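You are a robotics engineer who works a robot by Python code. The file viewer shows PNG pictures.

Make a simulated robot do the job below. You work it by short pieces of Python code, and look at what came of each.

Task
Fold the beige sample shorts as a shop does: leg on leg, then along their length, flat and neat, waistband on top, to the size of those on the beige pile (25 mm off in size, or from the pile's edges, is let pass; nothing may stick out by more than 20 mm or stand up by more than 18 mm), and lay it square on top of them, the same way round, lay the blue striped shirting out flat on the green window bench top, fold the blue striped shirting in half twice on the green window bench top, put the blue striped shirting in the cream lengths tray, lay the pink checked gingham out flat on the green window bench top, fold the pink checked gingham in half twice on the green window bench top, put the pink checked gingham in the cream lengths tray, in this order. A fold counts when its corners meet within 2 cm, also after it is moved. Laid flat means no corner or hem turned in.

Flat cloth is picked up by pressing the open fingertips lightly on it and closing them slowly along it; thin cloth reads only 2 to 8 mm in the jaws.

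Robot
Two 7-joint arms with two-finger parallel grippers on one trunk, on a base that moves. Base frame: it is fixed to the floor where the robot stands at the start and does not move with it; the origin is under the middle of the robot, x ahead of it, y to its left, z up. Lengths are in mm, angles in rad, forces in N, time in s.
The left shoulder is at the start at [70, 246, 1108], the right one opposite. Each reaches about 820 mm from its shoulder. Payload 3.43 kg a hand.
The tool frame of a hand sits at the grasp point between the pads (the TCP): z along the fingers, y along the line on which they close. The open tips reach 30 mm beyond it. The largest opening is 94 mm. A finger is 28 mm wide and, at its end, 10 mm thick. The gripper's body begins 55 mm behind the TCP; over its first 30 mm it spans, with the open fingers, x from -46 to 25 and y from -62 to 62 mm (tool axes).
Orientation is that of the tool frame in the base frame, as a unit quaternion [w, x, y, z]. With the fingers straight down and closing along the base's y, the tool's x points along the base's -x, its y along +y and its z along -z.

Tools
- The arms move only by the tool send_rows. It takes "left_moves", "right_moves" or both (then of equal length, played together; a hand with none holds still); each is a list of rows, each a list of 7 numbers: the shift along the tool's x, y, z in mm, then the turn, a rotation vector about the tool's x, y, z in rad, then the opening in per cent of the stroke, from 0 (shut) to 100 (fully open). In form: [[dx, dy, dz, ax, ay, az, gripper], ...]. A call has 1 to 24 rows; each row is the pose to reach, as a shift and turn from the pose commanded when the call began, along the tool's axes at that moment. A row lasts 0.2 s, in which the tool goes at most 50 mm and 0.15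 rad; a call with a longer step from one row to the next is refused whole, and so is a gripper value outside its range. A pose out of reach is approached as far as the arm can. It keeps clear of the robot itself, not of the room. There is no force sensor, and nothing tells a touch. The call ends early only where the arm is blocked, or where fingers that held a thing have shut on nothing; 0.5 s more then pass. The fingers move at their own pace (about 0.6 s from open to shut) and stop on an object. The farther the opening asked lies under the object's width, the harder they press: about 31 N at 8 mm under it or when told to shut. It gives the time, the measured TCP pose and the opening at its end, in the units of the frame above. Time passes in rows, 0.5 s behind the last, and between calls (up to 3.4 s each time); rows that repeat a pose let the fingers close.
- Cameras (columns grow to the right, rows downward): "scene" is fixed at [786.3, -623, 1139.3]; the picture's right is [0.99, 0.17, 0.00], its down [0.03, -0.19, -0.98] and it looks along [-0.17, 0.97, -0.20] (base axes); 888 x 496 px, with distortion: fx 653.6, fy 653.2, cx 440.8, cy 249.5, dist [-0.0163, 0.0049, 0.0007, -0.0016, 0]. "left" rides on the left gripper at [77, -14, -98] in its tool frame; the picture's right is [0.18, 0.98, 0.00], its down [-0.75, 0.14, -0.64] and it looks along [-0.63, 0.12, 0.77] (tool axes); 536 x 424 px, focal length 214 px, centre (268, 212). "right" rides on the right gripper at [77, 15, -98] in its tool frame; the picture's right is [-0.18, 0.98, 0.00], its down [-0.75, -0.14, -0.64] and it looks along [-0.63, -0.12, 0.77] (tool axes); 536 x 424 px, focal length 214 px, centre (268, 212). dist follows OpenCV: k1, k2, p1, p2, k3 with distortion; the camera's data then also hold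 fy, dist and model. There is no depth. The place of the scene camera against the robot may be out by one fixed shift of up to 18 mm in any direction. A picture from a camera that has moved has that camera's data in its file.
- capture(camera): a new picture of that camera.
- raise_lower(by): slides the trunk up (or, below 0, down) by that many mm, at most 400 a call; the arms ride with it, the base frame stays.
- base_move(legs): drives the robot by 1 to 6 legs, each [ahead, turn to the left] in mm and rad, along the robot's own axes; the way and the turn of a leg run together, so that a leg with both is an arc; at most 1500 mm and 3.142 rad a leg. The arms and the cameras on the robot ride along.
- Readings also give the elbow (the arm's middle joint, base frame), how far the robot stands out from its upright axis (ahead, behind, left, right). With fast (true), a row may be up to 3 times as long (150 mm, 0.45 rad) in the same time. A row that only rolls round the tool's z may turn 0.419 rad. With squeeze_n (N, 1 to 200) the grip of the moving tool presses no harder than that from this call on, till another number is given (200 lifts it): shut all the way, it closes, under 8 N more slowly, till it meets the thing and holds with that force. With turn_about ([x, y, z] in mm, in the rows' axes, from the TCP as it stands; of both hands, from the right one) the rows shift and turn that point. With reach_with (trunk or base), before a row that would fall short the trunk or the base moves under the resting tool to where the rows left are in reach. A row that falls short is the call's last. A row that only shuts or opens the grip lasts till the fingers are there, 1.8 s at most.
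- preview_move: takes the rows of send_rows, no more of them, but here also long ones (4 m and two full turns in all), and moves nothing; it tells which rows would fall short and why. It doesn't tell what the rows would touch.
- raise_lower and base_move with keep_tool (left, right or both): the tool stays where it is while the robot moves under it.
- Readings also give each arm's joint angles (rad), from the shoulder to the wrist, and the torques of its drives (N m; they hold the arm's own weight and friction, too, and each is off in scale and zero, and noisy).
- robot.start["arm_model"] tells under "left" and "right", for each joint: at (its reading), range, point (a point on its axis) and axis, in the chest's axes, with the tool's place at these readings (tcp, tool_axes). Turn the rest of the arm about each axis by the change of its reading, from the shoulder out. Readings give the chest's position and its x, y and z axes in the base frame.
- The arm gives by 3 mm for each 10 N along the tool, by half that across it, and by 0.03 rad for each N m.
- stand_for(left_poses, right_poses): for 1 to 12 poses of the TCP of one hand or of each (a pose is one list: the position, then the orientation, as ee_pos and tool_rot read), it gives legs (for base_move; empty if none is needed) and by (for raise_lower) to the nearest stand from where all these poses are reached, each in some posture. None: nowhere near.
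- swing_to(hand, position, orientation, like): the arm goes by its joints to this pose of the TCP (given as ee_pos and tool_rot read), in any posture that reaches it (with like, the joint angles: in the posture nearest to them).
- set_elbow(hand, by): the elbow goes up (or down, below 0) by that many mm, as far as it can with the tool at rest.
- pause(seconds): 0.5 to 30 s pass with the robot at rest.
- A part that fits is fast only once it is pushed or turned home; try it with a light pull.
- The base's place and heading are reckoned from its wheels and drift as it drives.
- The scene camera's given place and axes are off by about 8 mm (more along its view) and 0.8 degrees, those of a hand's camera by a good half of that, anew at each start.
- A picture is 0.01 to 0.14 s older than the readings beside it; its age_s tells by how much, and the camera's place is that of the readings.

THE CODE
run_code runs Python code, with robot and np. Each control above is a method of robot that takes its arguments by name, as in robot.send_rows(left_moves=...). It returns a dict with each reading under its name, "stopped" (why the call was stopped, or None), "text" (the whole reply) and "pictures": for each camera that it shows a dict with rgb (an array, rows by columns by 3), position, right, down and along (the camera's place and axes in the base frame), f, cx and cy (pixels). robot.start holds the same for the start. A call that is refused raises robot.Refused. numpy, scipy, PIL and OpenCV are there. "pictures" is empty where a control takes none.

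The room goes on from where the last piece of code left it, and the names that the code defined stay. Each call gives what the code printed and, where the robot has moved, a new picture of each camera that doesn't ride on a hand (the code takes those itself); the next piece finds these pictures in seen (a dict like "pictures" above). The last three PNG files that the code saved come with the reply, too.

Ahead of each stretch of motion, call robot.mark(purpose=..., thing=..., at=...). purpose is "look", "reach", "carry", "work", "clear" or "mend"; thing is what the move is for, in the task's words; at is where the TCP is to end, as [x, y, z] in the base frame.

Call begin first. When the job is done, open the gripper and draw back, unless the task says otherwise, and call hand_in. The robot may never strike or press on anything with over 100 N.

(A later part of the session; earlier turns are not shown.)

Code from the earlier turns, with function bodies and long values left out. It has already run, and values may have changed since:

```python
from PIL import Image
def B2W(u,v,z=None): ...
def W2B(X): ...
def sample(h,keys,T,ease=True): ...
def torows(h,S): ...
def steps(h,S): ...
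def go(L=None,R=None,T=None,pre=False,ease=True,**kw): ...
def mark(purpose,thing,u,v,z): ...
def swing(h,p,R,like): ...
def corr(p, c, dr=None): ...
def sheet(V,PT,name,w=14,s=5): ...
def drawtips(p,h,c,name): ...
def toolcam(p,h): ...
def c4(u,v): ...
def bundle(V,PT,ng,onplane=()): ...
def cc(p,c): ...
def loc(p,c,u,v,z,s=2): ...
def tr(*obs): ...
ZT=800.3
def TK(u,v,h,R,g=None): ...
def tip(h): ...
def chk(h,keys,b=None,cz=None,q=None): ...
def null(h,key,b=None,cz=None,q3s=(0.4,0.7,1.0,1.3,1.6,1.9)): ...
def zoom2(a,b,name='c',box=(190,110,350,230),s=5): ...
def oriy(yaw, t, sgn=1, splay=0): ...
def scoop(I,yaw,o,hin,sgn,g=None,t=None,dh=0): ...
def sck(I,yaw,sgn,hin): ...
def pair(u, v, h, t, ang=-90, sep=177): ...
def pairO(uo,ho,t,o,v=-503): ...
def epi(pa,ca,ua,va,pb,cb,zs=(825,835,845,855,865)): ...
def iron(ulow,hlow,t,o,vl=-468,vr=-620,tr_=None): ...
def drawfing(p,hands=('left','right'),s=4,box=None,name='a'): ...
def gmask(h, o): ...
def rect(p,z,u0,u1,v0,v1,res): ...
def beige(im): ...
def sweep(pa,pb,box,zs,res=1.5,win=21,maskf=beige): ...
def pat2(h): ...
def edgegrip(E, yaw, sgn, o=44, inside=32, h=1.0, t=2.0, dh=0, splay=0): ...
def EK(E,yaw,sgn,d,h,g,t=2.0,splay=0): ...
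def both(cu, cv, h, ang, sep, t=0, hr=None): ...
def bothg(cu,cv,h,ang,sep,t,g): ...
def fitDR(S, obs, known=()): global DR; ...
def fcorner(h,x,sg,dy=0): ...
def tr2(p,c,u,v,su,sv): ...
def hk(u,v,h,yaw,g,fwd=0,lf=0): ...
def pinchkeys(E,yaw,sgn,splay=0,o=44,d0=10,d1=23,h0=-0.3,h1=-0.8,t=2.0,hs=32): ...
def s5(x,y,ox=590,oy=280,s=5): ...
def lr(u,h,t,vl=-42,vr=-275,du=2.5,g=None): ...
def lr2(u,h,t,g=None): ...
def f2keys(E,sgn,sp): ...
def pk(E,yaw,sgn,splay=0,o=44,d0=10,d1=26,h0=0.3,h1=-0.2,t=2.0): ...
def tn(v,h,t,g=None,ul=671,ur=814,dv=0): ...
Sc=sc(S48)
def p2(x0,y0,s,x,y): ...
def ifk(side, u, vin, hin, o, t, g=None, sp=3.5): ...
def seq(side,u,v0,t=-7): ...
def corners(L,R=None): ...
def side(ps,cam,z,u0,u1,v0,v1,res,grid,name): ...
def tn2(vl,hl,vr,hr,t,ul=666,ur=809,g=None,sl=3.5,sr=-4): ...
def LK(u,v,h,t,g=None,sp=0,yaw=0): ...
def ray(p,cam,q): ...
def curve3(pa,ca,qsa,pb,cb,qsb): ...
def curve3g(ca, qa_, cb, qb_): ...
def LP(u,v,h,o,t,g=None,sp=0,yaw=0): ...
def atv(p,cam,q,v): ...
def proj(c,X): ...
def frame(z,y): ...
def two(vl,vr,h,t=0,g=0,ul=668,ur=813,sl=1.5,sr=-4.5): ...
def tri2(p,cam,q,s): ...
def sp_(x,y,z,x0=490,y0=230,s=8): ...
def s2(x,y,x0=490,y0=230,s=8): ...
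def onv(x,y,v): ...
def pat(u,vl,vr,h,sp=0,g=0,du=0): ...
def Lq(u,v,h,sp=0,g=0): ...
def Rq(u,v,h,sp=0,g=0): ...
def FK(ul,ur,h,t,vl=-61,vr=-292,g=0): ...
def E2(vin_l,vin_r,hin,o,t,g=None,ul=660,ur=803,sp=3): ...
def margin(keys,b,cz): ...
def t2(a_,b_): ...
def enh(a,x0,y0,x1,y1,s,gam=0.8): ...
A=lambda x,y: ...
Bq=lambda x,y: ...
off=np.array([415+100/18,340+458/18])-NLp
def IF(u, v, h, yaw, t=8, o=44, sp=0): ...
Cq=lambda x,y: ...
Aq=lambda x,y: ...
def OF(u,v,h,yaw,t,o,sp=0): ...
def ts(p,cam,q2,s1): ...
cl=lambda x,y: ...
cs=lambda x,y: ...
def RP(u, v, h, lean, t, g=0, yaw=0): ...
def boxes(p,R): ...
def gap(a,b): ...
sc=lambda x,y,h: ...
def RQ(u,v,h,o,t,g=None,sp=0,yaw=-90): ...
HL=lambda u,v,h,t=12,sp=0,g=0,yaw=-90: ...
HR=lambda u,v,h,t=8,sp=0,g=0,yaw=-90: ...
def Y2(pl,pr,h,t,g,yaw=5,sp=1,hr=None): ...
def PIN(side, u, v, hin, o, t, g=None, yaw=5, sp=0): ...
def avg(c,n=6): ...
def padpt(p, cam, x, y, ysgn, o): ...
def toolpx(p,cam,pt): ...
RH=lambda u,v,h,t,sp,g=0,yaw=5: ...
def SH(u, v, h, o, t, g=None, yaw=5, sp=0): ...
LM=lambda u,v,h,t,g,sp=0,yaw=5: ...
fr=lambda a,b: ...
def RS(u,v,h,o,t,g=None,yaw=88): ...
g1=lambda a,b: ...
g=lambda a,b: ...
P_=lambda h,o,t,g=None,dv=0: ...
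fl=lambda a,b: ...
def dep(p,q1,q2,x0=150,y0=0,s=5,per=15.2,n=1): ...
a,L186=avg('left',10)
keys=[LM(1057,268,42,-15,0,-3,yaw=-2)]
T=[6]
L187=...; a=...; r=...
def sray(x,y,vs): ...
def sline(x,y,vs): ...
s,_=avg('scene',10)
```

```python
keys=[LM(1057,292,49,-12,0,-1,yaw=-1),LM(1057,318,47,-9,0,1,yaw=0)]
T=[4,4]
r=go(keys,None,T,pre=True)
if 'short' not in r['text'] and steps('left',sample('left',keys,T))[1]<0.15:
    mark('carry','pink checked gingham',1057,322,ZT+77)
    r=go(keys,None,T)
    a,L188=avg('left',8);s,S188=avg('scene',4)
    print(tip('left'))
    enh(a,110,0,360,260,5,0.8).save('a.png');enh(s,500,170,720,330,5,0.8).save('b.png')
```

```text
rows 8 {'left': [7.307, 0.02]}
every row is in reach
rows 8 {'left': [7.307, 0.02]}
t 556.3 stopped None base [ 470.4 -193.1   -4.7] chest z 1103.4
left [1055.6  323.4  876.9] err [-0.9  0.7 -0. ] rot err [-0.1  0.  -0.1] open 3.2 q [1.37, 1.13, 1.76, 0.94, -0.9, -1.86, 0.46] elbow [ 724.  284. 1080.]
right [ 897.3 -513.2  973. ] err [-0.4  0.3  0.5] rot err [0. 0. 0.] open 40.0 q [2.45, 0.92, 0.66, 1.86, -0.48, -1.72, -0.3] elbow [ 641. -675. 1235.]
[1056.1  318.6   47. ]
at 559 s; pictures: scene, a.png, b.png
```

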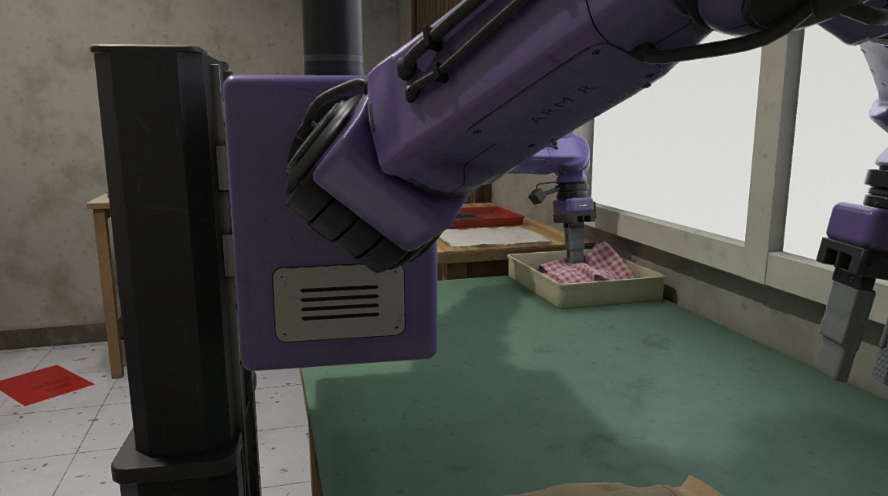

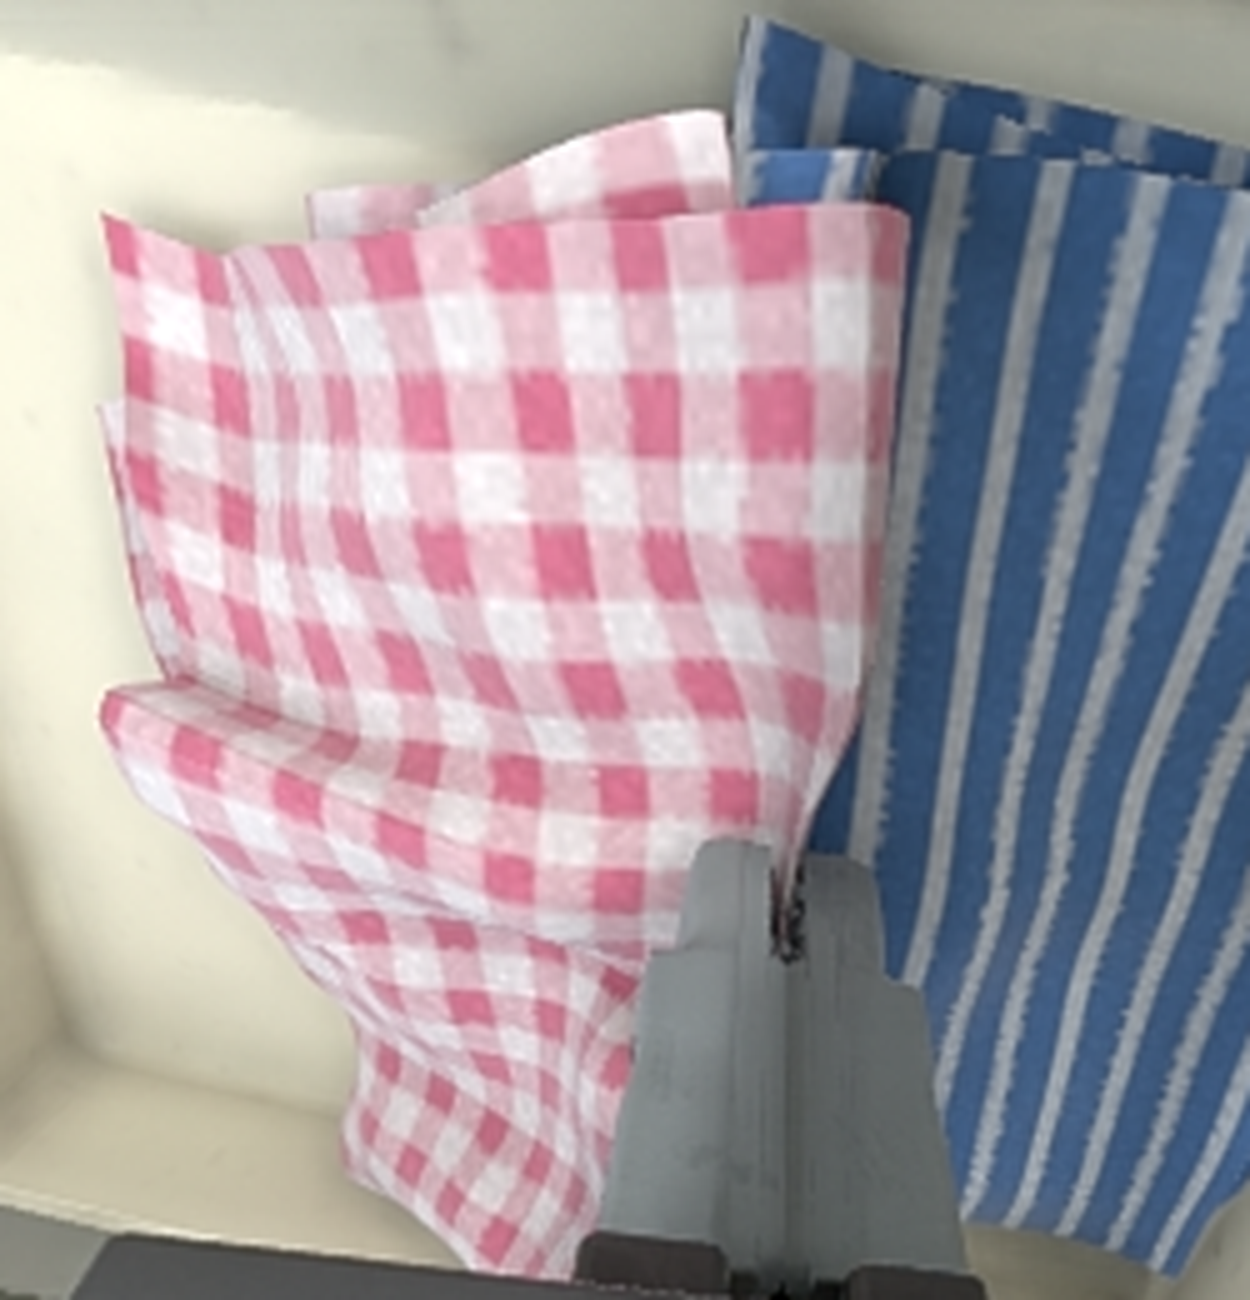

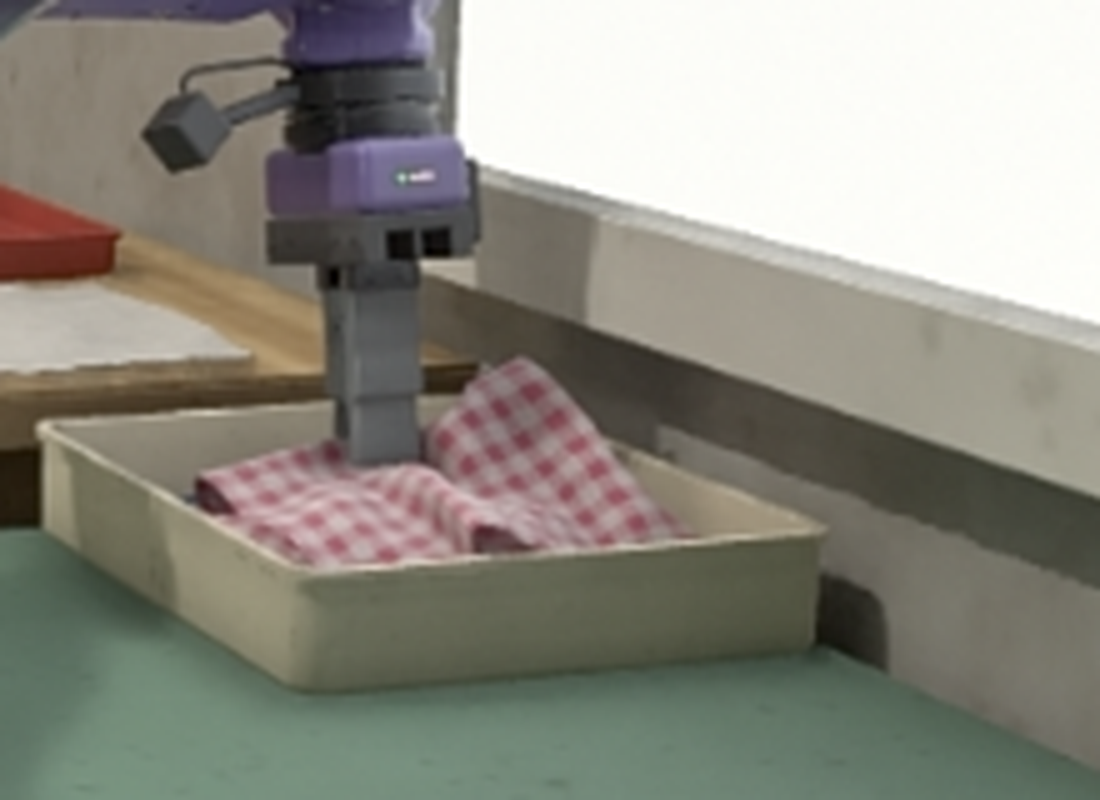

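```python
print('far ridge',sline(500+520/5,170+357/5,(240,270,300,330)))
print('far edge at rim',sline(500+688/5,170+538/5,(190,210,230)))
print('hem ridge',sline(500+198/5,170+478/5,(300,320,340)))
print('flute mouth',sline(500+480/5,170+525/5,(200,215,230)))
for z in (3,10,25,40): print(z,[loc(L188,'left',*p2(110,0,5,*q),ZT+z)[:2].tolist() for q in [(103,213),(100,405),(308,193),(165,680),(102,715),(355,1020),(345,1165),(720,112),(905,215),(750,17)]])
print(W2B(L188['position'])-[0,0,ZT])
print('NL',dep(L188,(135,375),(143,485),110,0,5,n=1), dep(L188,(232,400),(250,635),110,0,5,n=2))
print('far',dep(L188,(385,1065),(367,1125),110,0,5,n=1))
enh(a,120,15,270,165,9,0.8).save('a.png')
enh(a,130,140,260,260,10,0.8).save('b.png')
s,_=avg('scene',10);enh(s,525,230,660,300,12,0.8).save('c.png')
```

```text
far ridge [[1075.0, 240.0, 109.0], [1092.0, 270.0, 103.0], [1108.0, 300.0, 96.0], [1124.0, 330.0, 90.0]]
far edge at rim [[1123.0, 190.0, 44.0], [1136.0, 210.0, 39.0], [1148.0, 230.0, 33.0]]
hem ridge [[965.0, 300.0, 54.0], [974.0, 320.0, 49.0], [982.0, 340.0, 44.0]]
flute mouth [[1040.0, 200.0, 53.0], [1047.0, 215.0, 49.0], [1055.0, 230.0, 45.0]]
3 [[996.2, 202.5], [1021.2, 196.0], [988.1, 233.0], [1064.7, 197.7], [1075.1, 183.5], [1135.8, 227.5], [1186.0, 220.8], [969.8, 287.8], [975.2, 312.8], [960.8, 290.1]]
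10 [[995.1, 207.4], [1019.1, 201.2], [987.4, 236.7], [1060.9, 202.9], [1070.8, 189.2], [1129.1, 231.5], [1177.3, 225.0], [969.8, 289.3], [975.0, 313.3], [961.1, 291.6]]
25 [[992.8, 218.0], [1014.7, 212.4], [985.8, 244.7], [1052.7, 213.9], [1061.7, 201.4], [1114.7, 239.9], [1158.6, 234.1], [969.8, 292.6], [974.5, 314.4], [961.9, 294.6]]
40 [[990.5, 228.7], [1010.2, 223.6], [984.2, 252.7], [1044.5, 225.0], [1052.6, 213.7], [1100.4, 248.4], [1139.9, 243.1], [969.8, 295.8], [974.0, 315.5], [962.7, 297.7]]
[977.33737836 323.49078637 174.2       ]
NL (np.float64(11.0), array([1014.,  208.]), array([1029.,  206.])) (np.float64(32.0), array([1008.,  236.]), array([1038.,  234.]))
far (np.float64(60.0), array([1089.,  264.]), array([1104.,  260.]))
at 562 s; pictures: a.png, b.png, c.png
```

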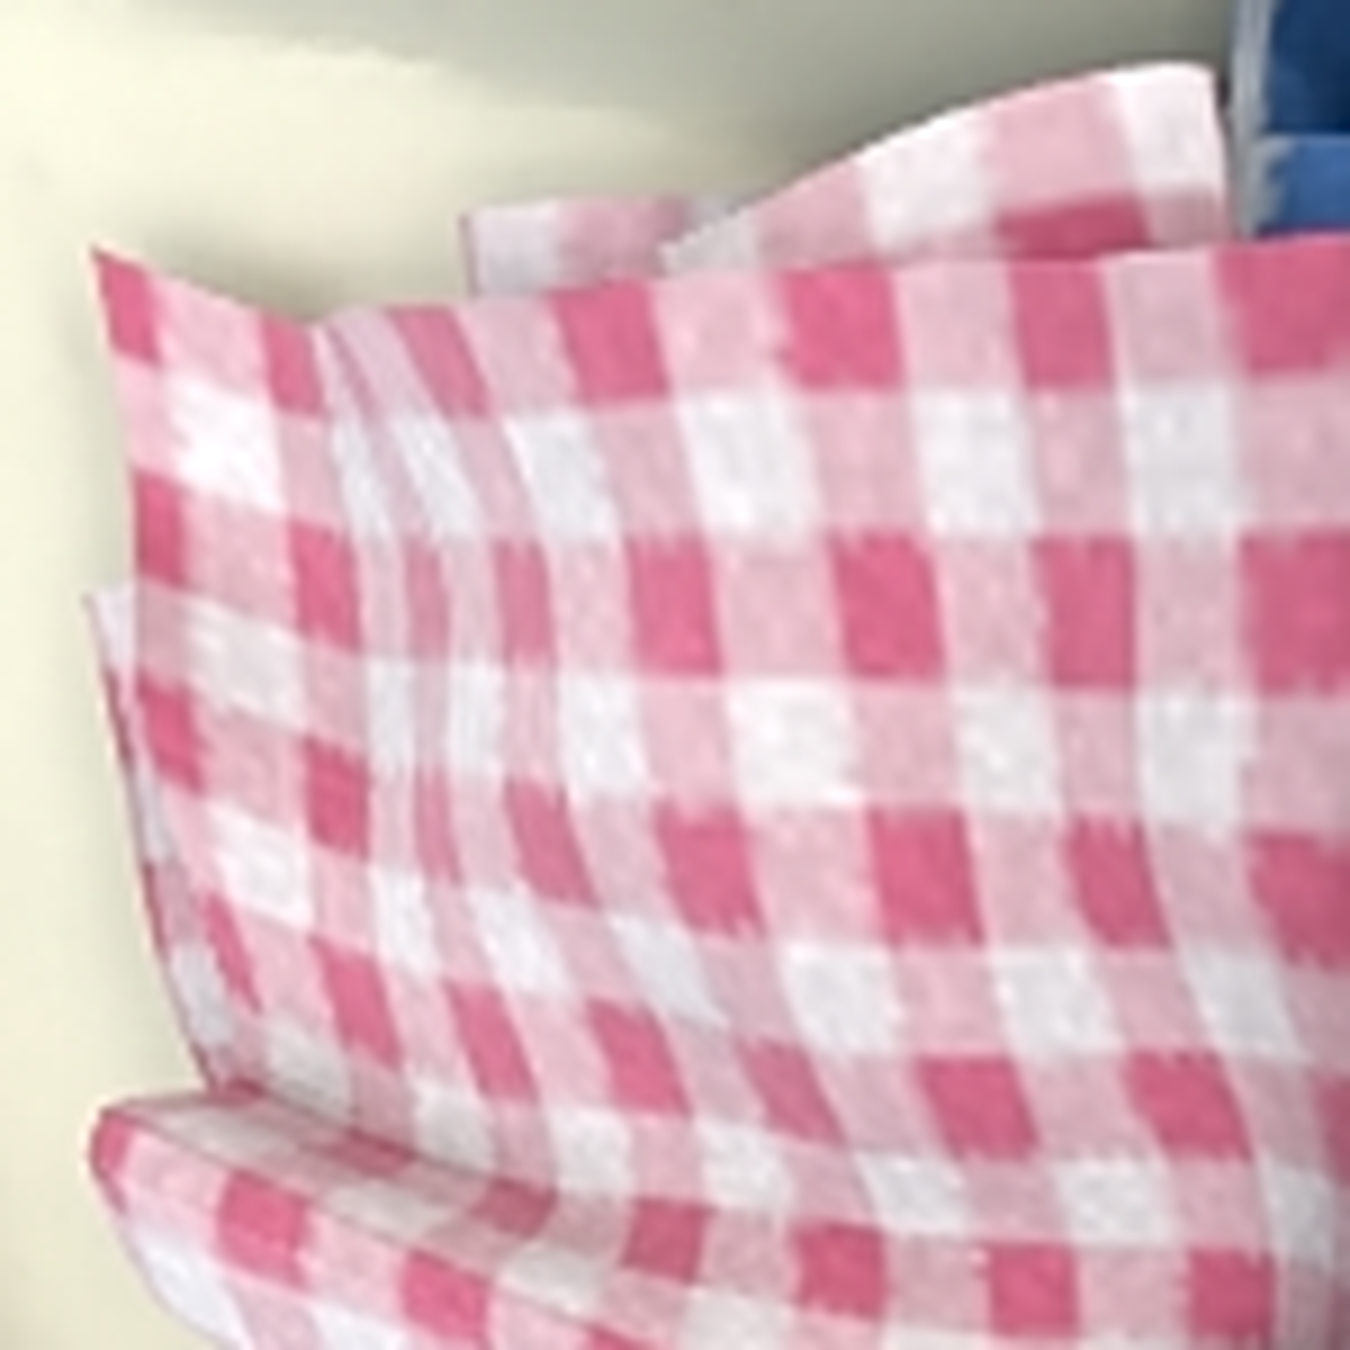

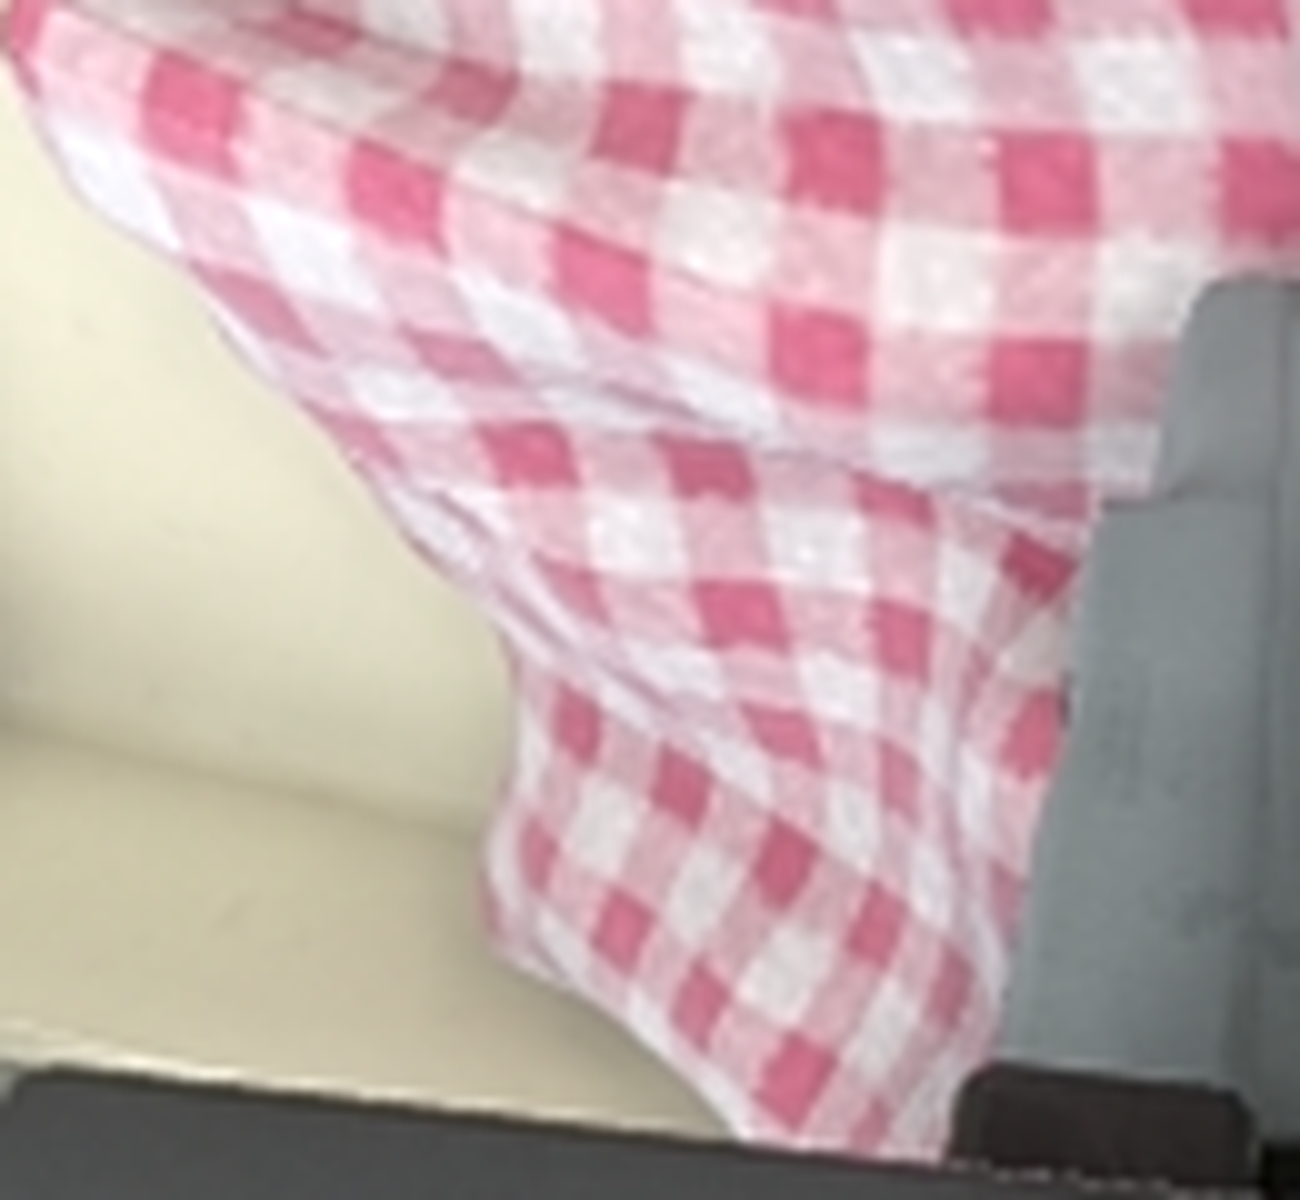

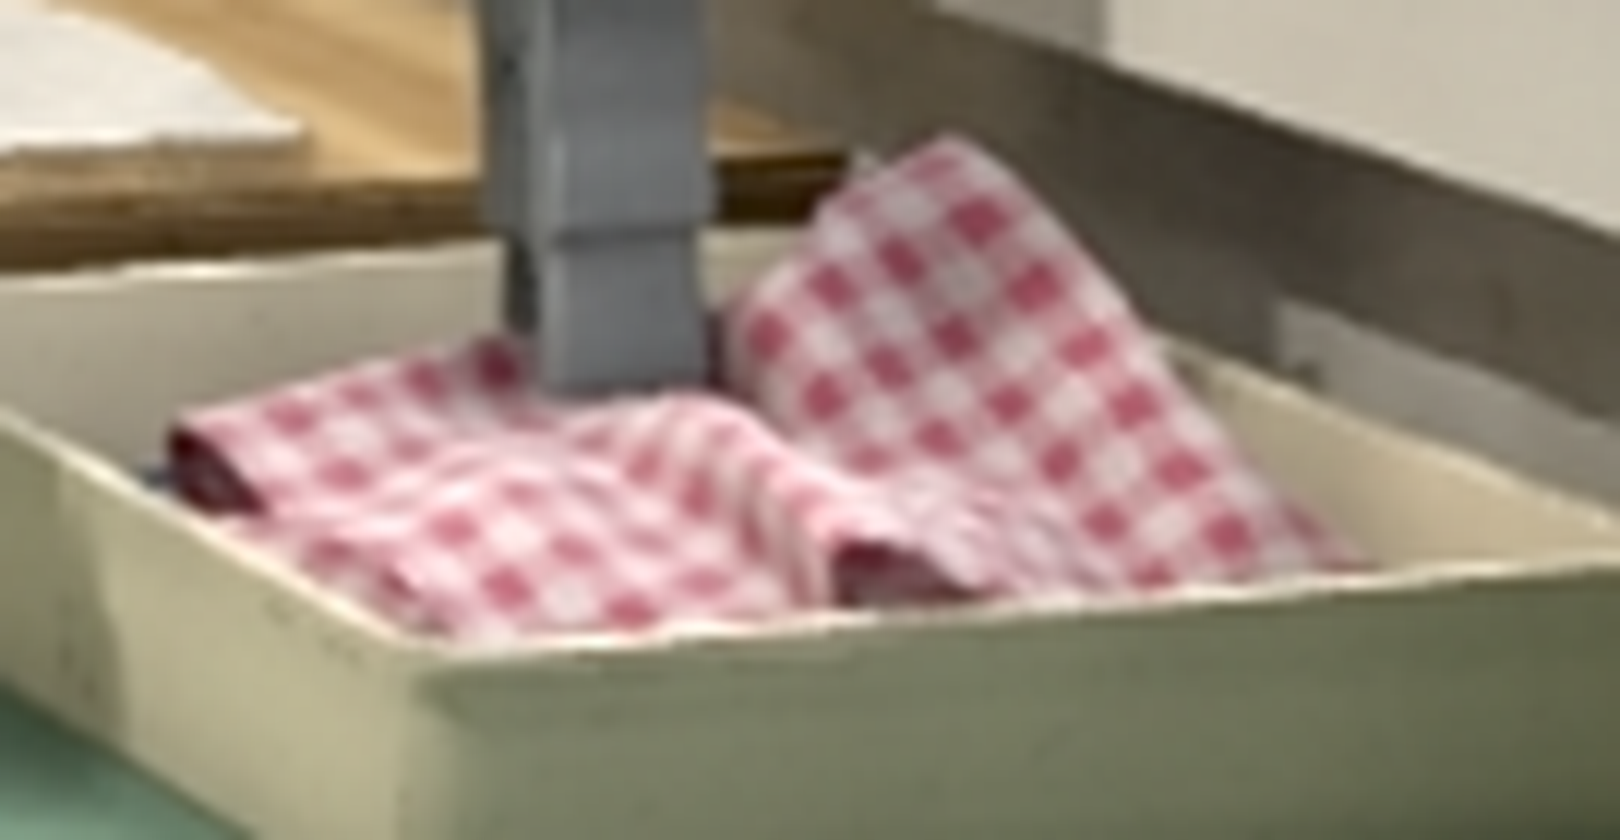

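```python
keys=[LM(1053,288,95,-5,0,5,yaw=0),LM(1038,240,165,0,0,15,yaw=0),LM(1020,203,212,0,0,25,yaw=0)]
T=[4,5,5]
r=go(keys,None,T,pre=True)
if 'short' not in r['text'] and steps('left',sample('left',keys,T))[1]<0.15:
    mark('mend','pink checked gingham',1007,203,ZT+239)
    r=go(keys,None,T)
    a,L189=avg('left',8);s,S189=avg('scene',8)
    print(tip('left'))
    enh(a,150,0,400,260,5,0.8).save('a.png');enh(s,520,150,680,300,8,0.8).save('b.png')
```

```text
rows 14 {'left': [18.821, 0.042]}
every row is in reach
rows 14 {'left': [18.821, 0.042]}
t 565.4 stopped None base [ 470.4 -193.1   -4.7] chest z 1103.4
left [1006.5  203.9 1039.4] err [-0.9  0.9 -0.1] rot err [ 0.   0.  -0.1] open 3.0 q [1.66, 1.5, 1.78, 1.89, -1.12, -1.77, 1.02] elbow [ 630.  328. 1114.]
right [ 897.3 -513.2  972.9] err [-0.3  0.3  0.4] rot err [0. 0. 0.] open 40.0 q [2.45, 0.92, 0.66, 1.86, -0.48, -1.72, -0.3] elbow [ 641. -675. 1235.]
[1019.1  203.9  211.9]
at 566 s; pictures: scene, a.png, b.png
```

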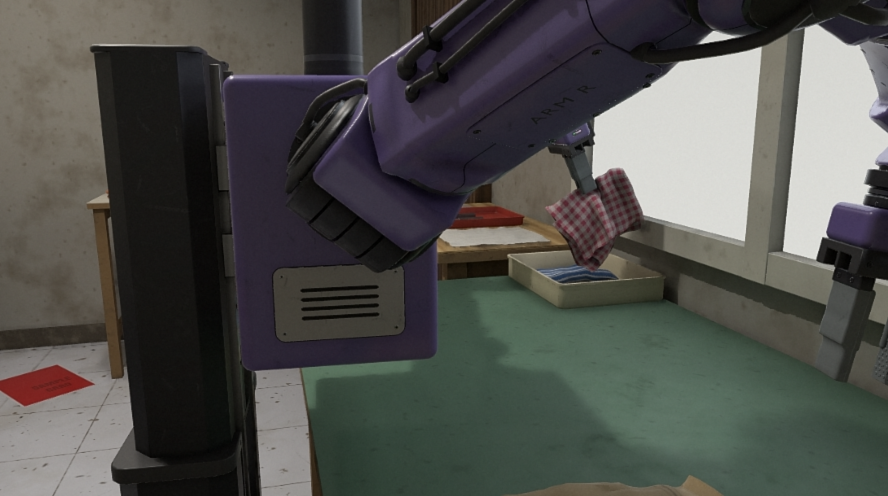

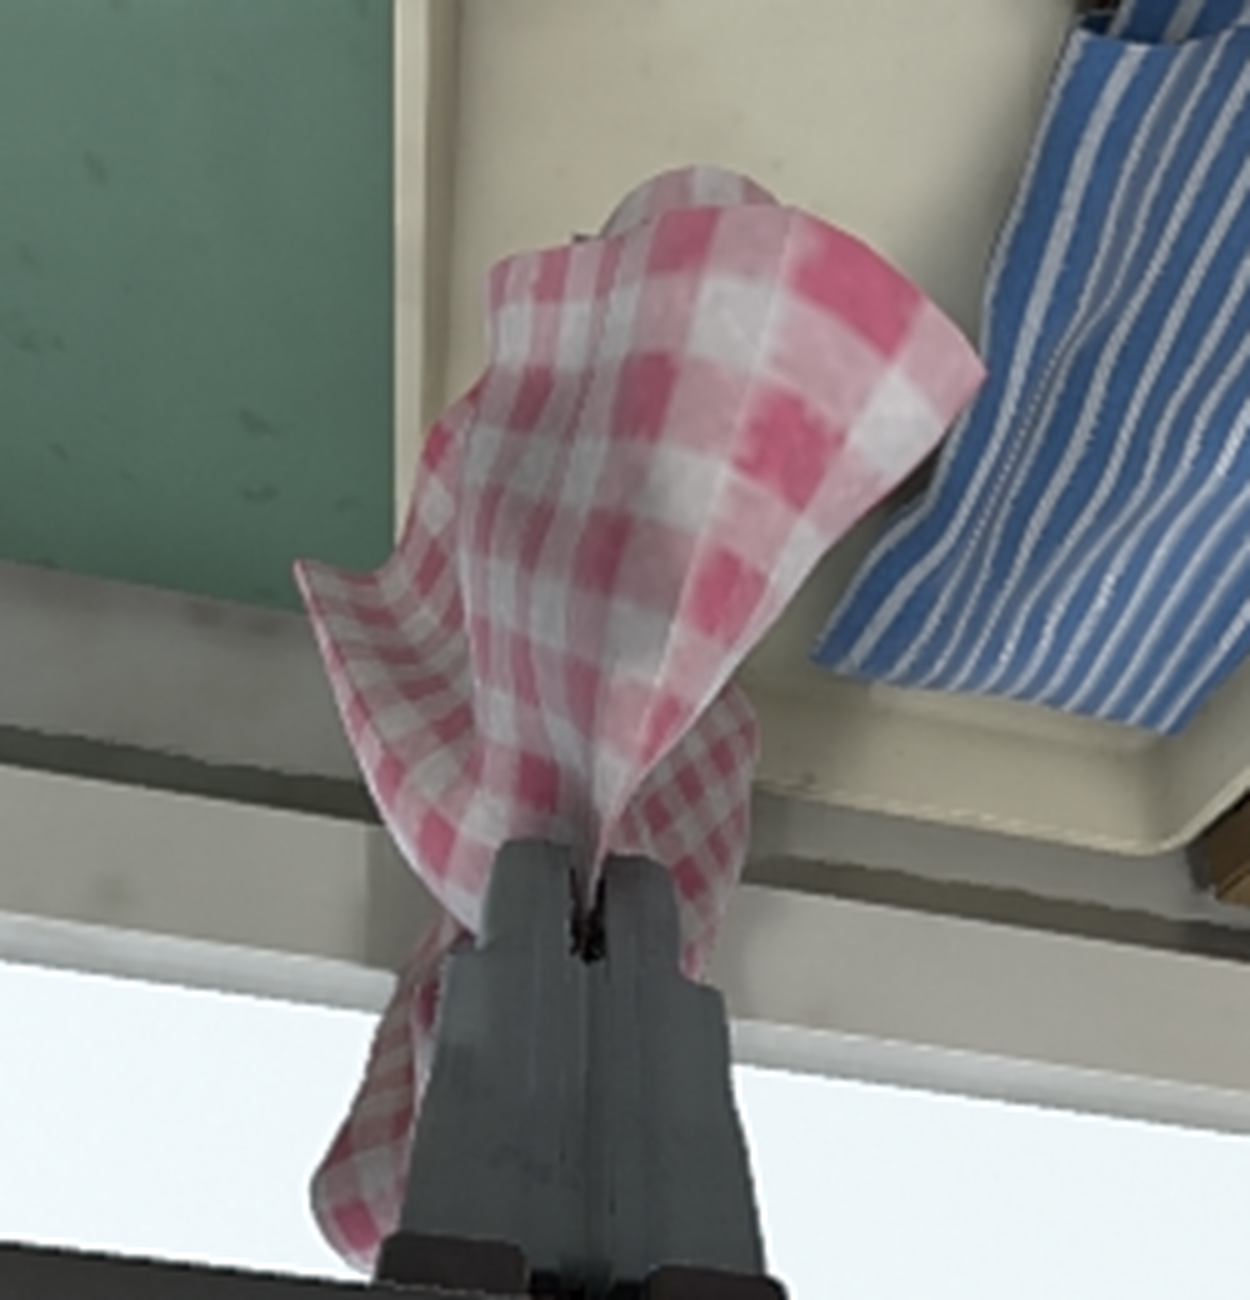

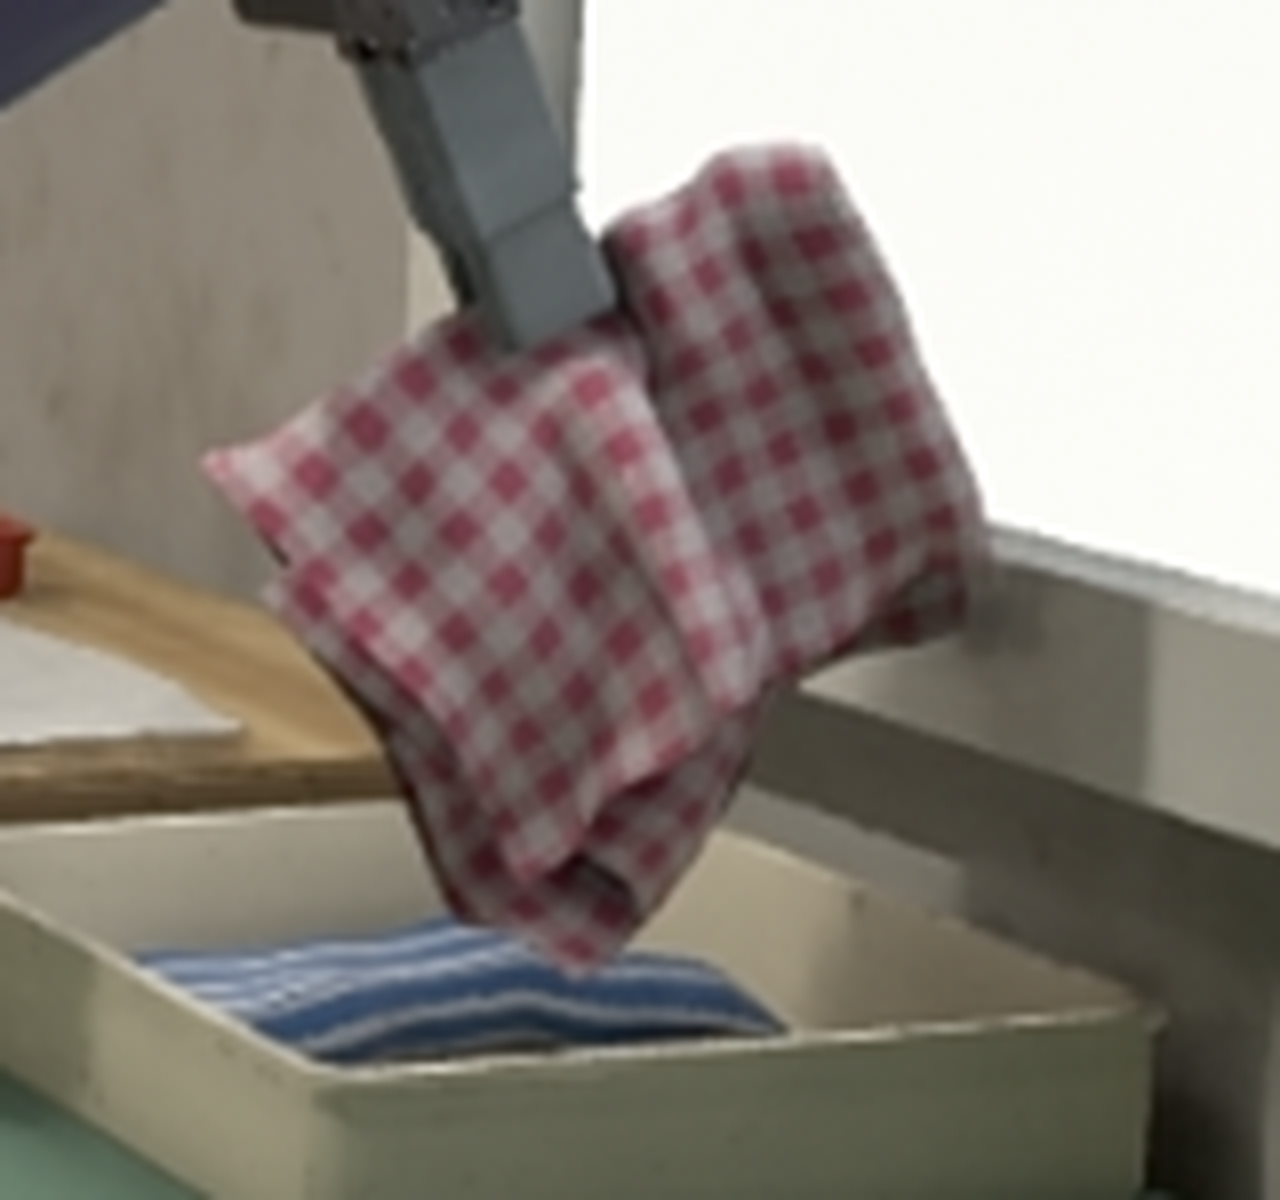

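```python
s,S189=avg('scene',30)
enh(s,560,215,625,280,18,0.6).save('a.png')
enh(s,600,160,660,250,14,0.55).save('b.png')
a,L189=avg('left',16)
enh(a,200,20,360,200,7,0.7).save('c.png')
```

```text
at 566 s; pictures: a.png, b.png, c.png
```

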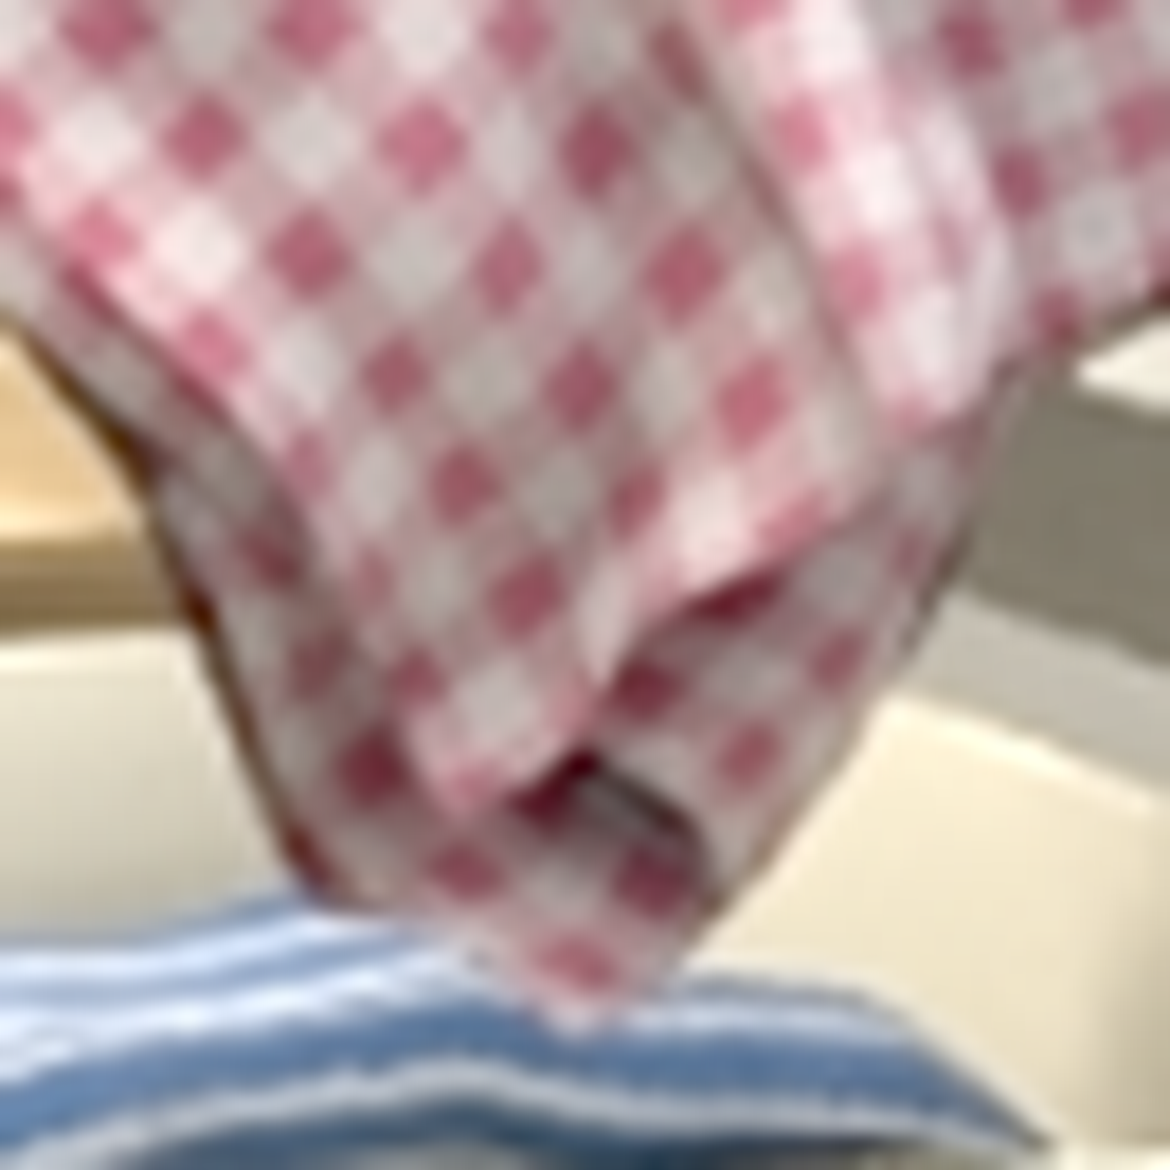

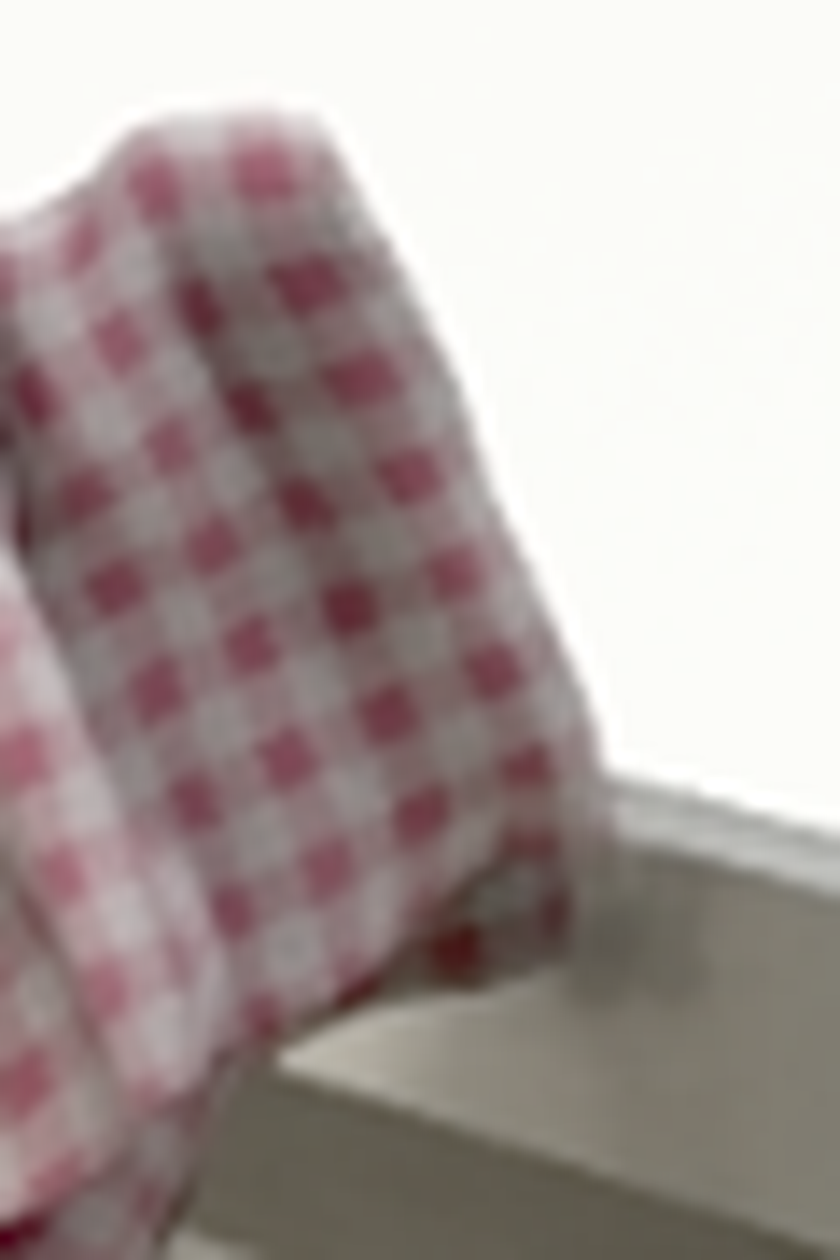

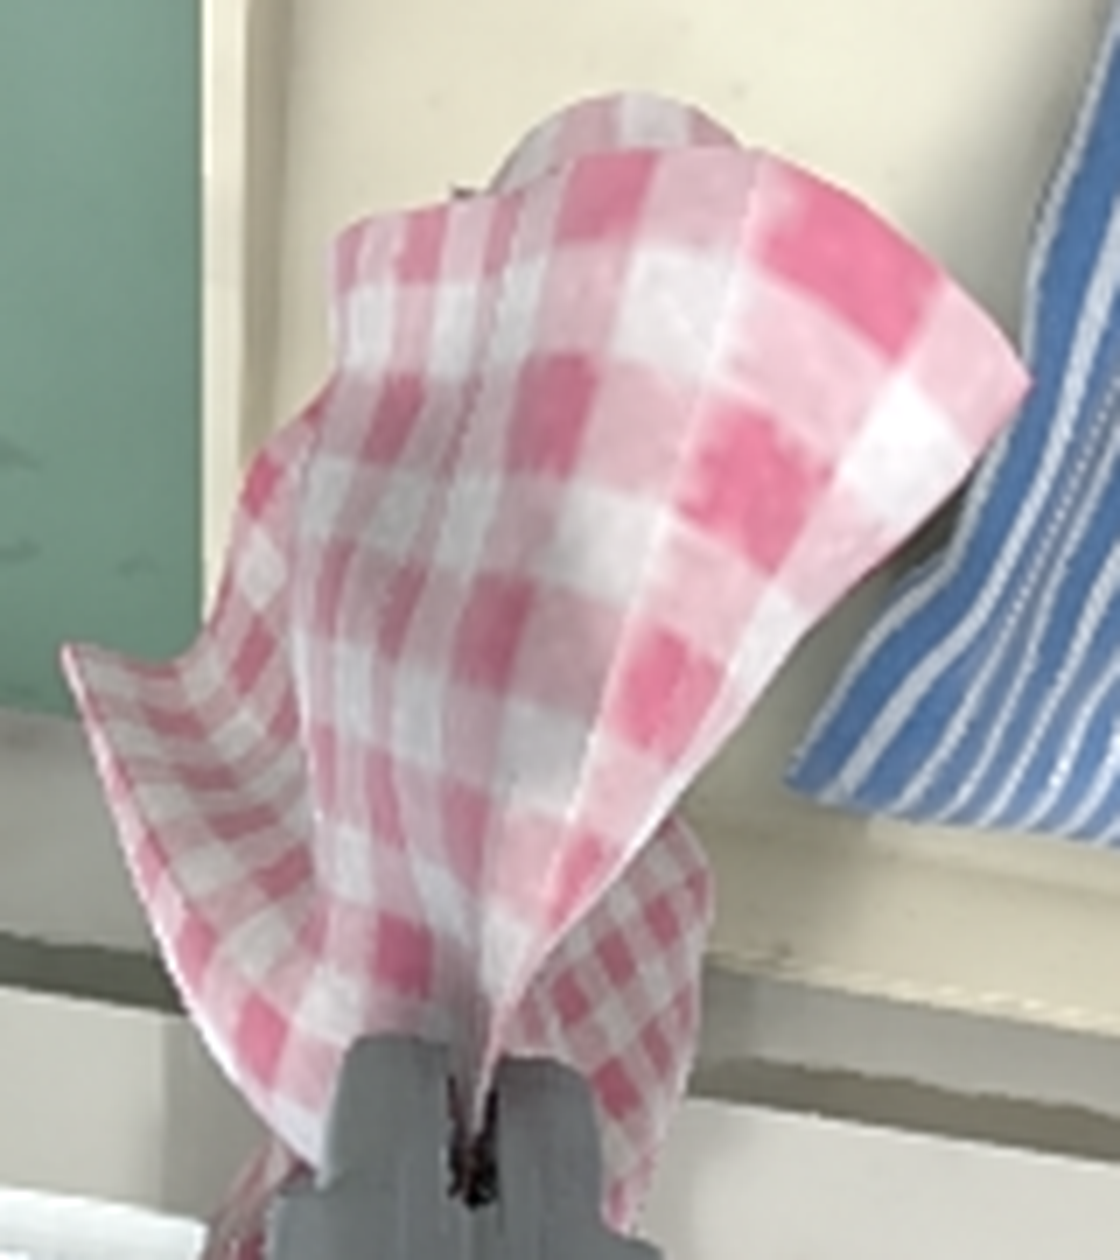

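```python
ks=('L177','L178','L179','L180')
ims=[enh(globals()[k]['rgb'].astype(float),0,0,400,270,2,0.8) for k in ks]
W=Image.new('RGB',(1600,1080))
for i,im in enumerate(ims): W.paste(im,((i%2)*800,(i//2)*540))
W.save('a.png')
ks=('S174','S178','S179','S180')
ims=[enh(globals()[k]['rgb'].astype(float),0,0,888,496,1,0.8) for k in ks]
W=Image.new('RGB',(1776,992))
for i,im in enumerate(ims): W.paste(im,((i%2)*888,(i//2)*496))
W.save('b.png')
for k in ('L177','L178','L179','L180'): print(k,(W2B(globals()[k]['position'])-[0,0,ZT]).round())
```

```text
L177 [ 648. -186.  131.]
L178 [ 648. -187.  133.]
L179 [ 648. -205.  198.]
L180 [ 675. -169.  350.]
at 566 s; pictures: a.png, b.png
```

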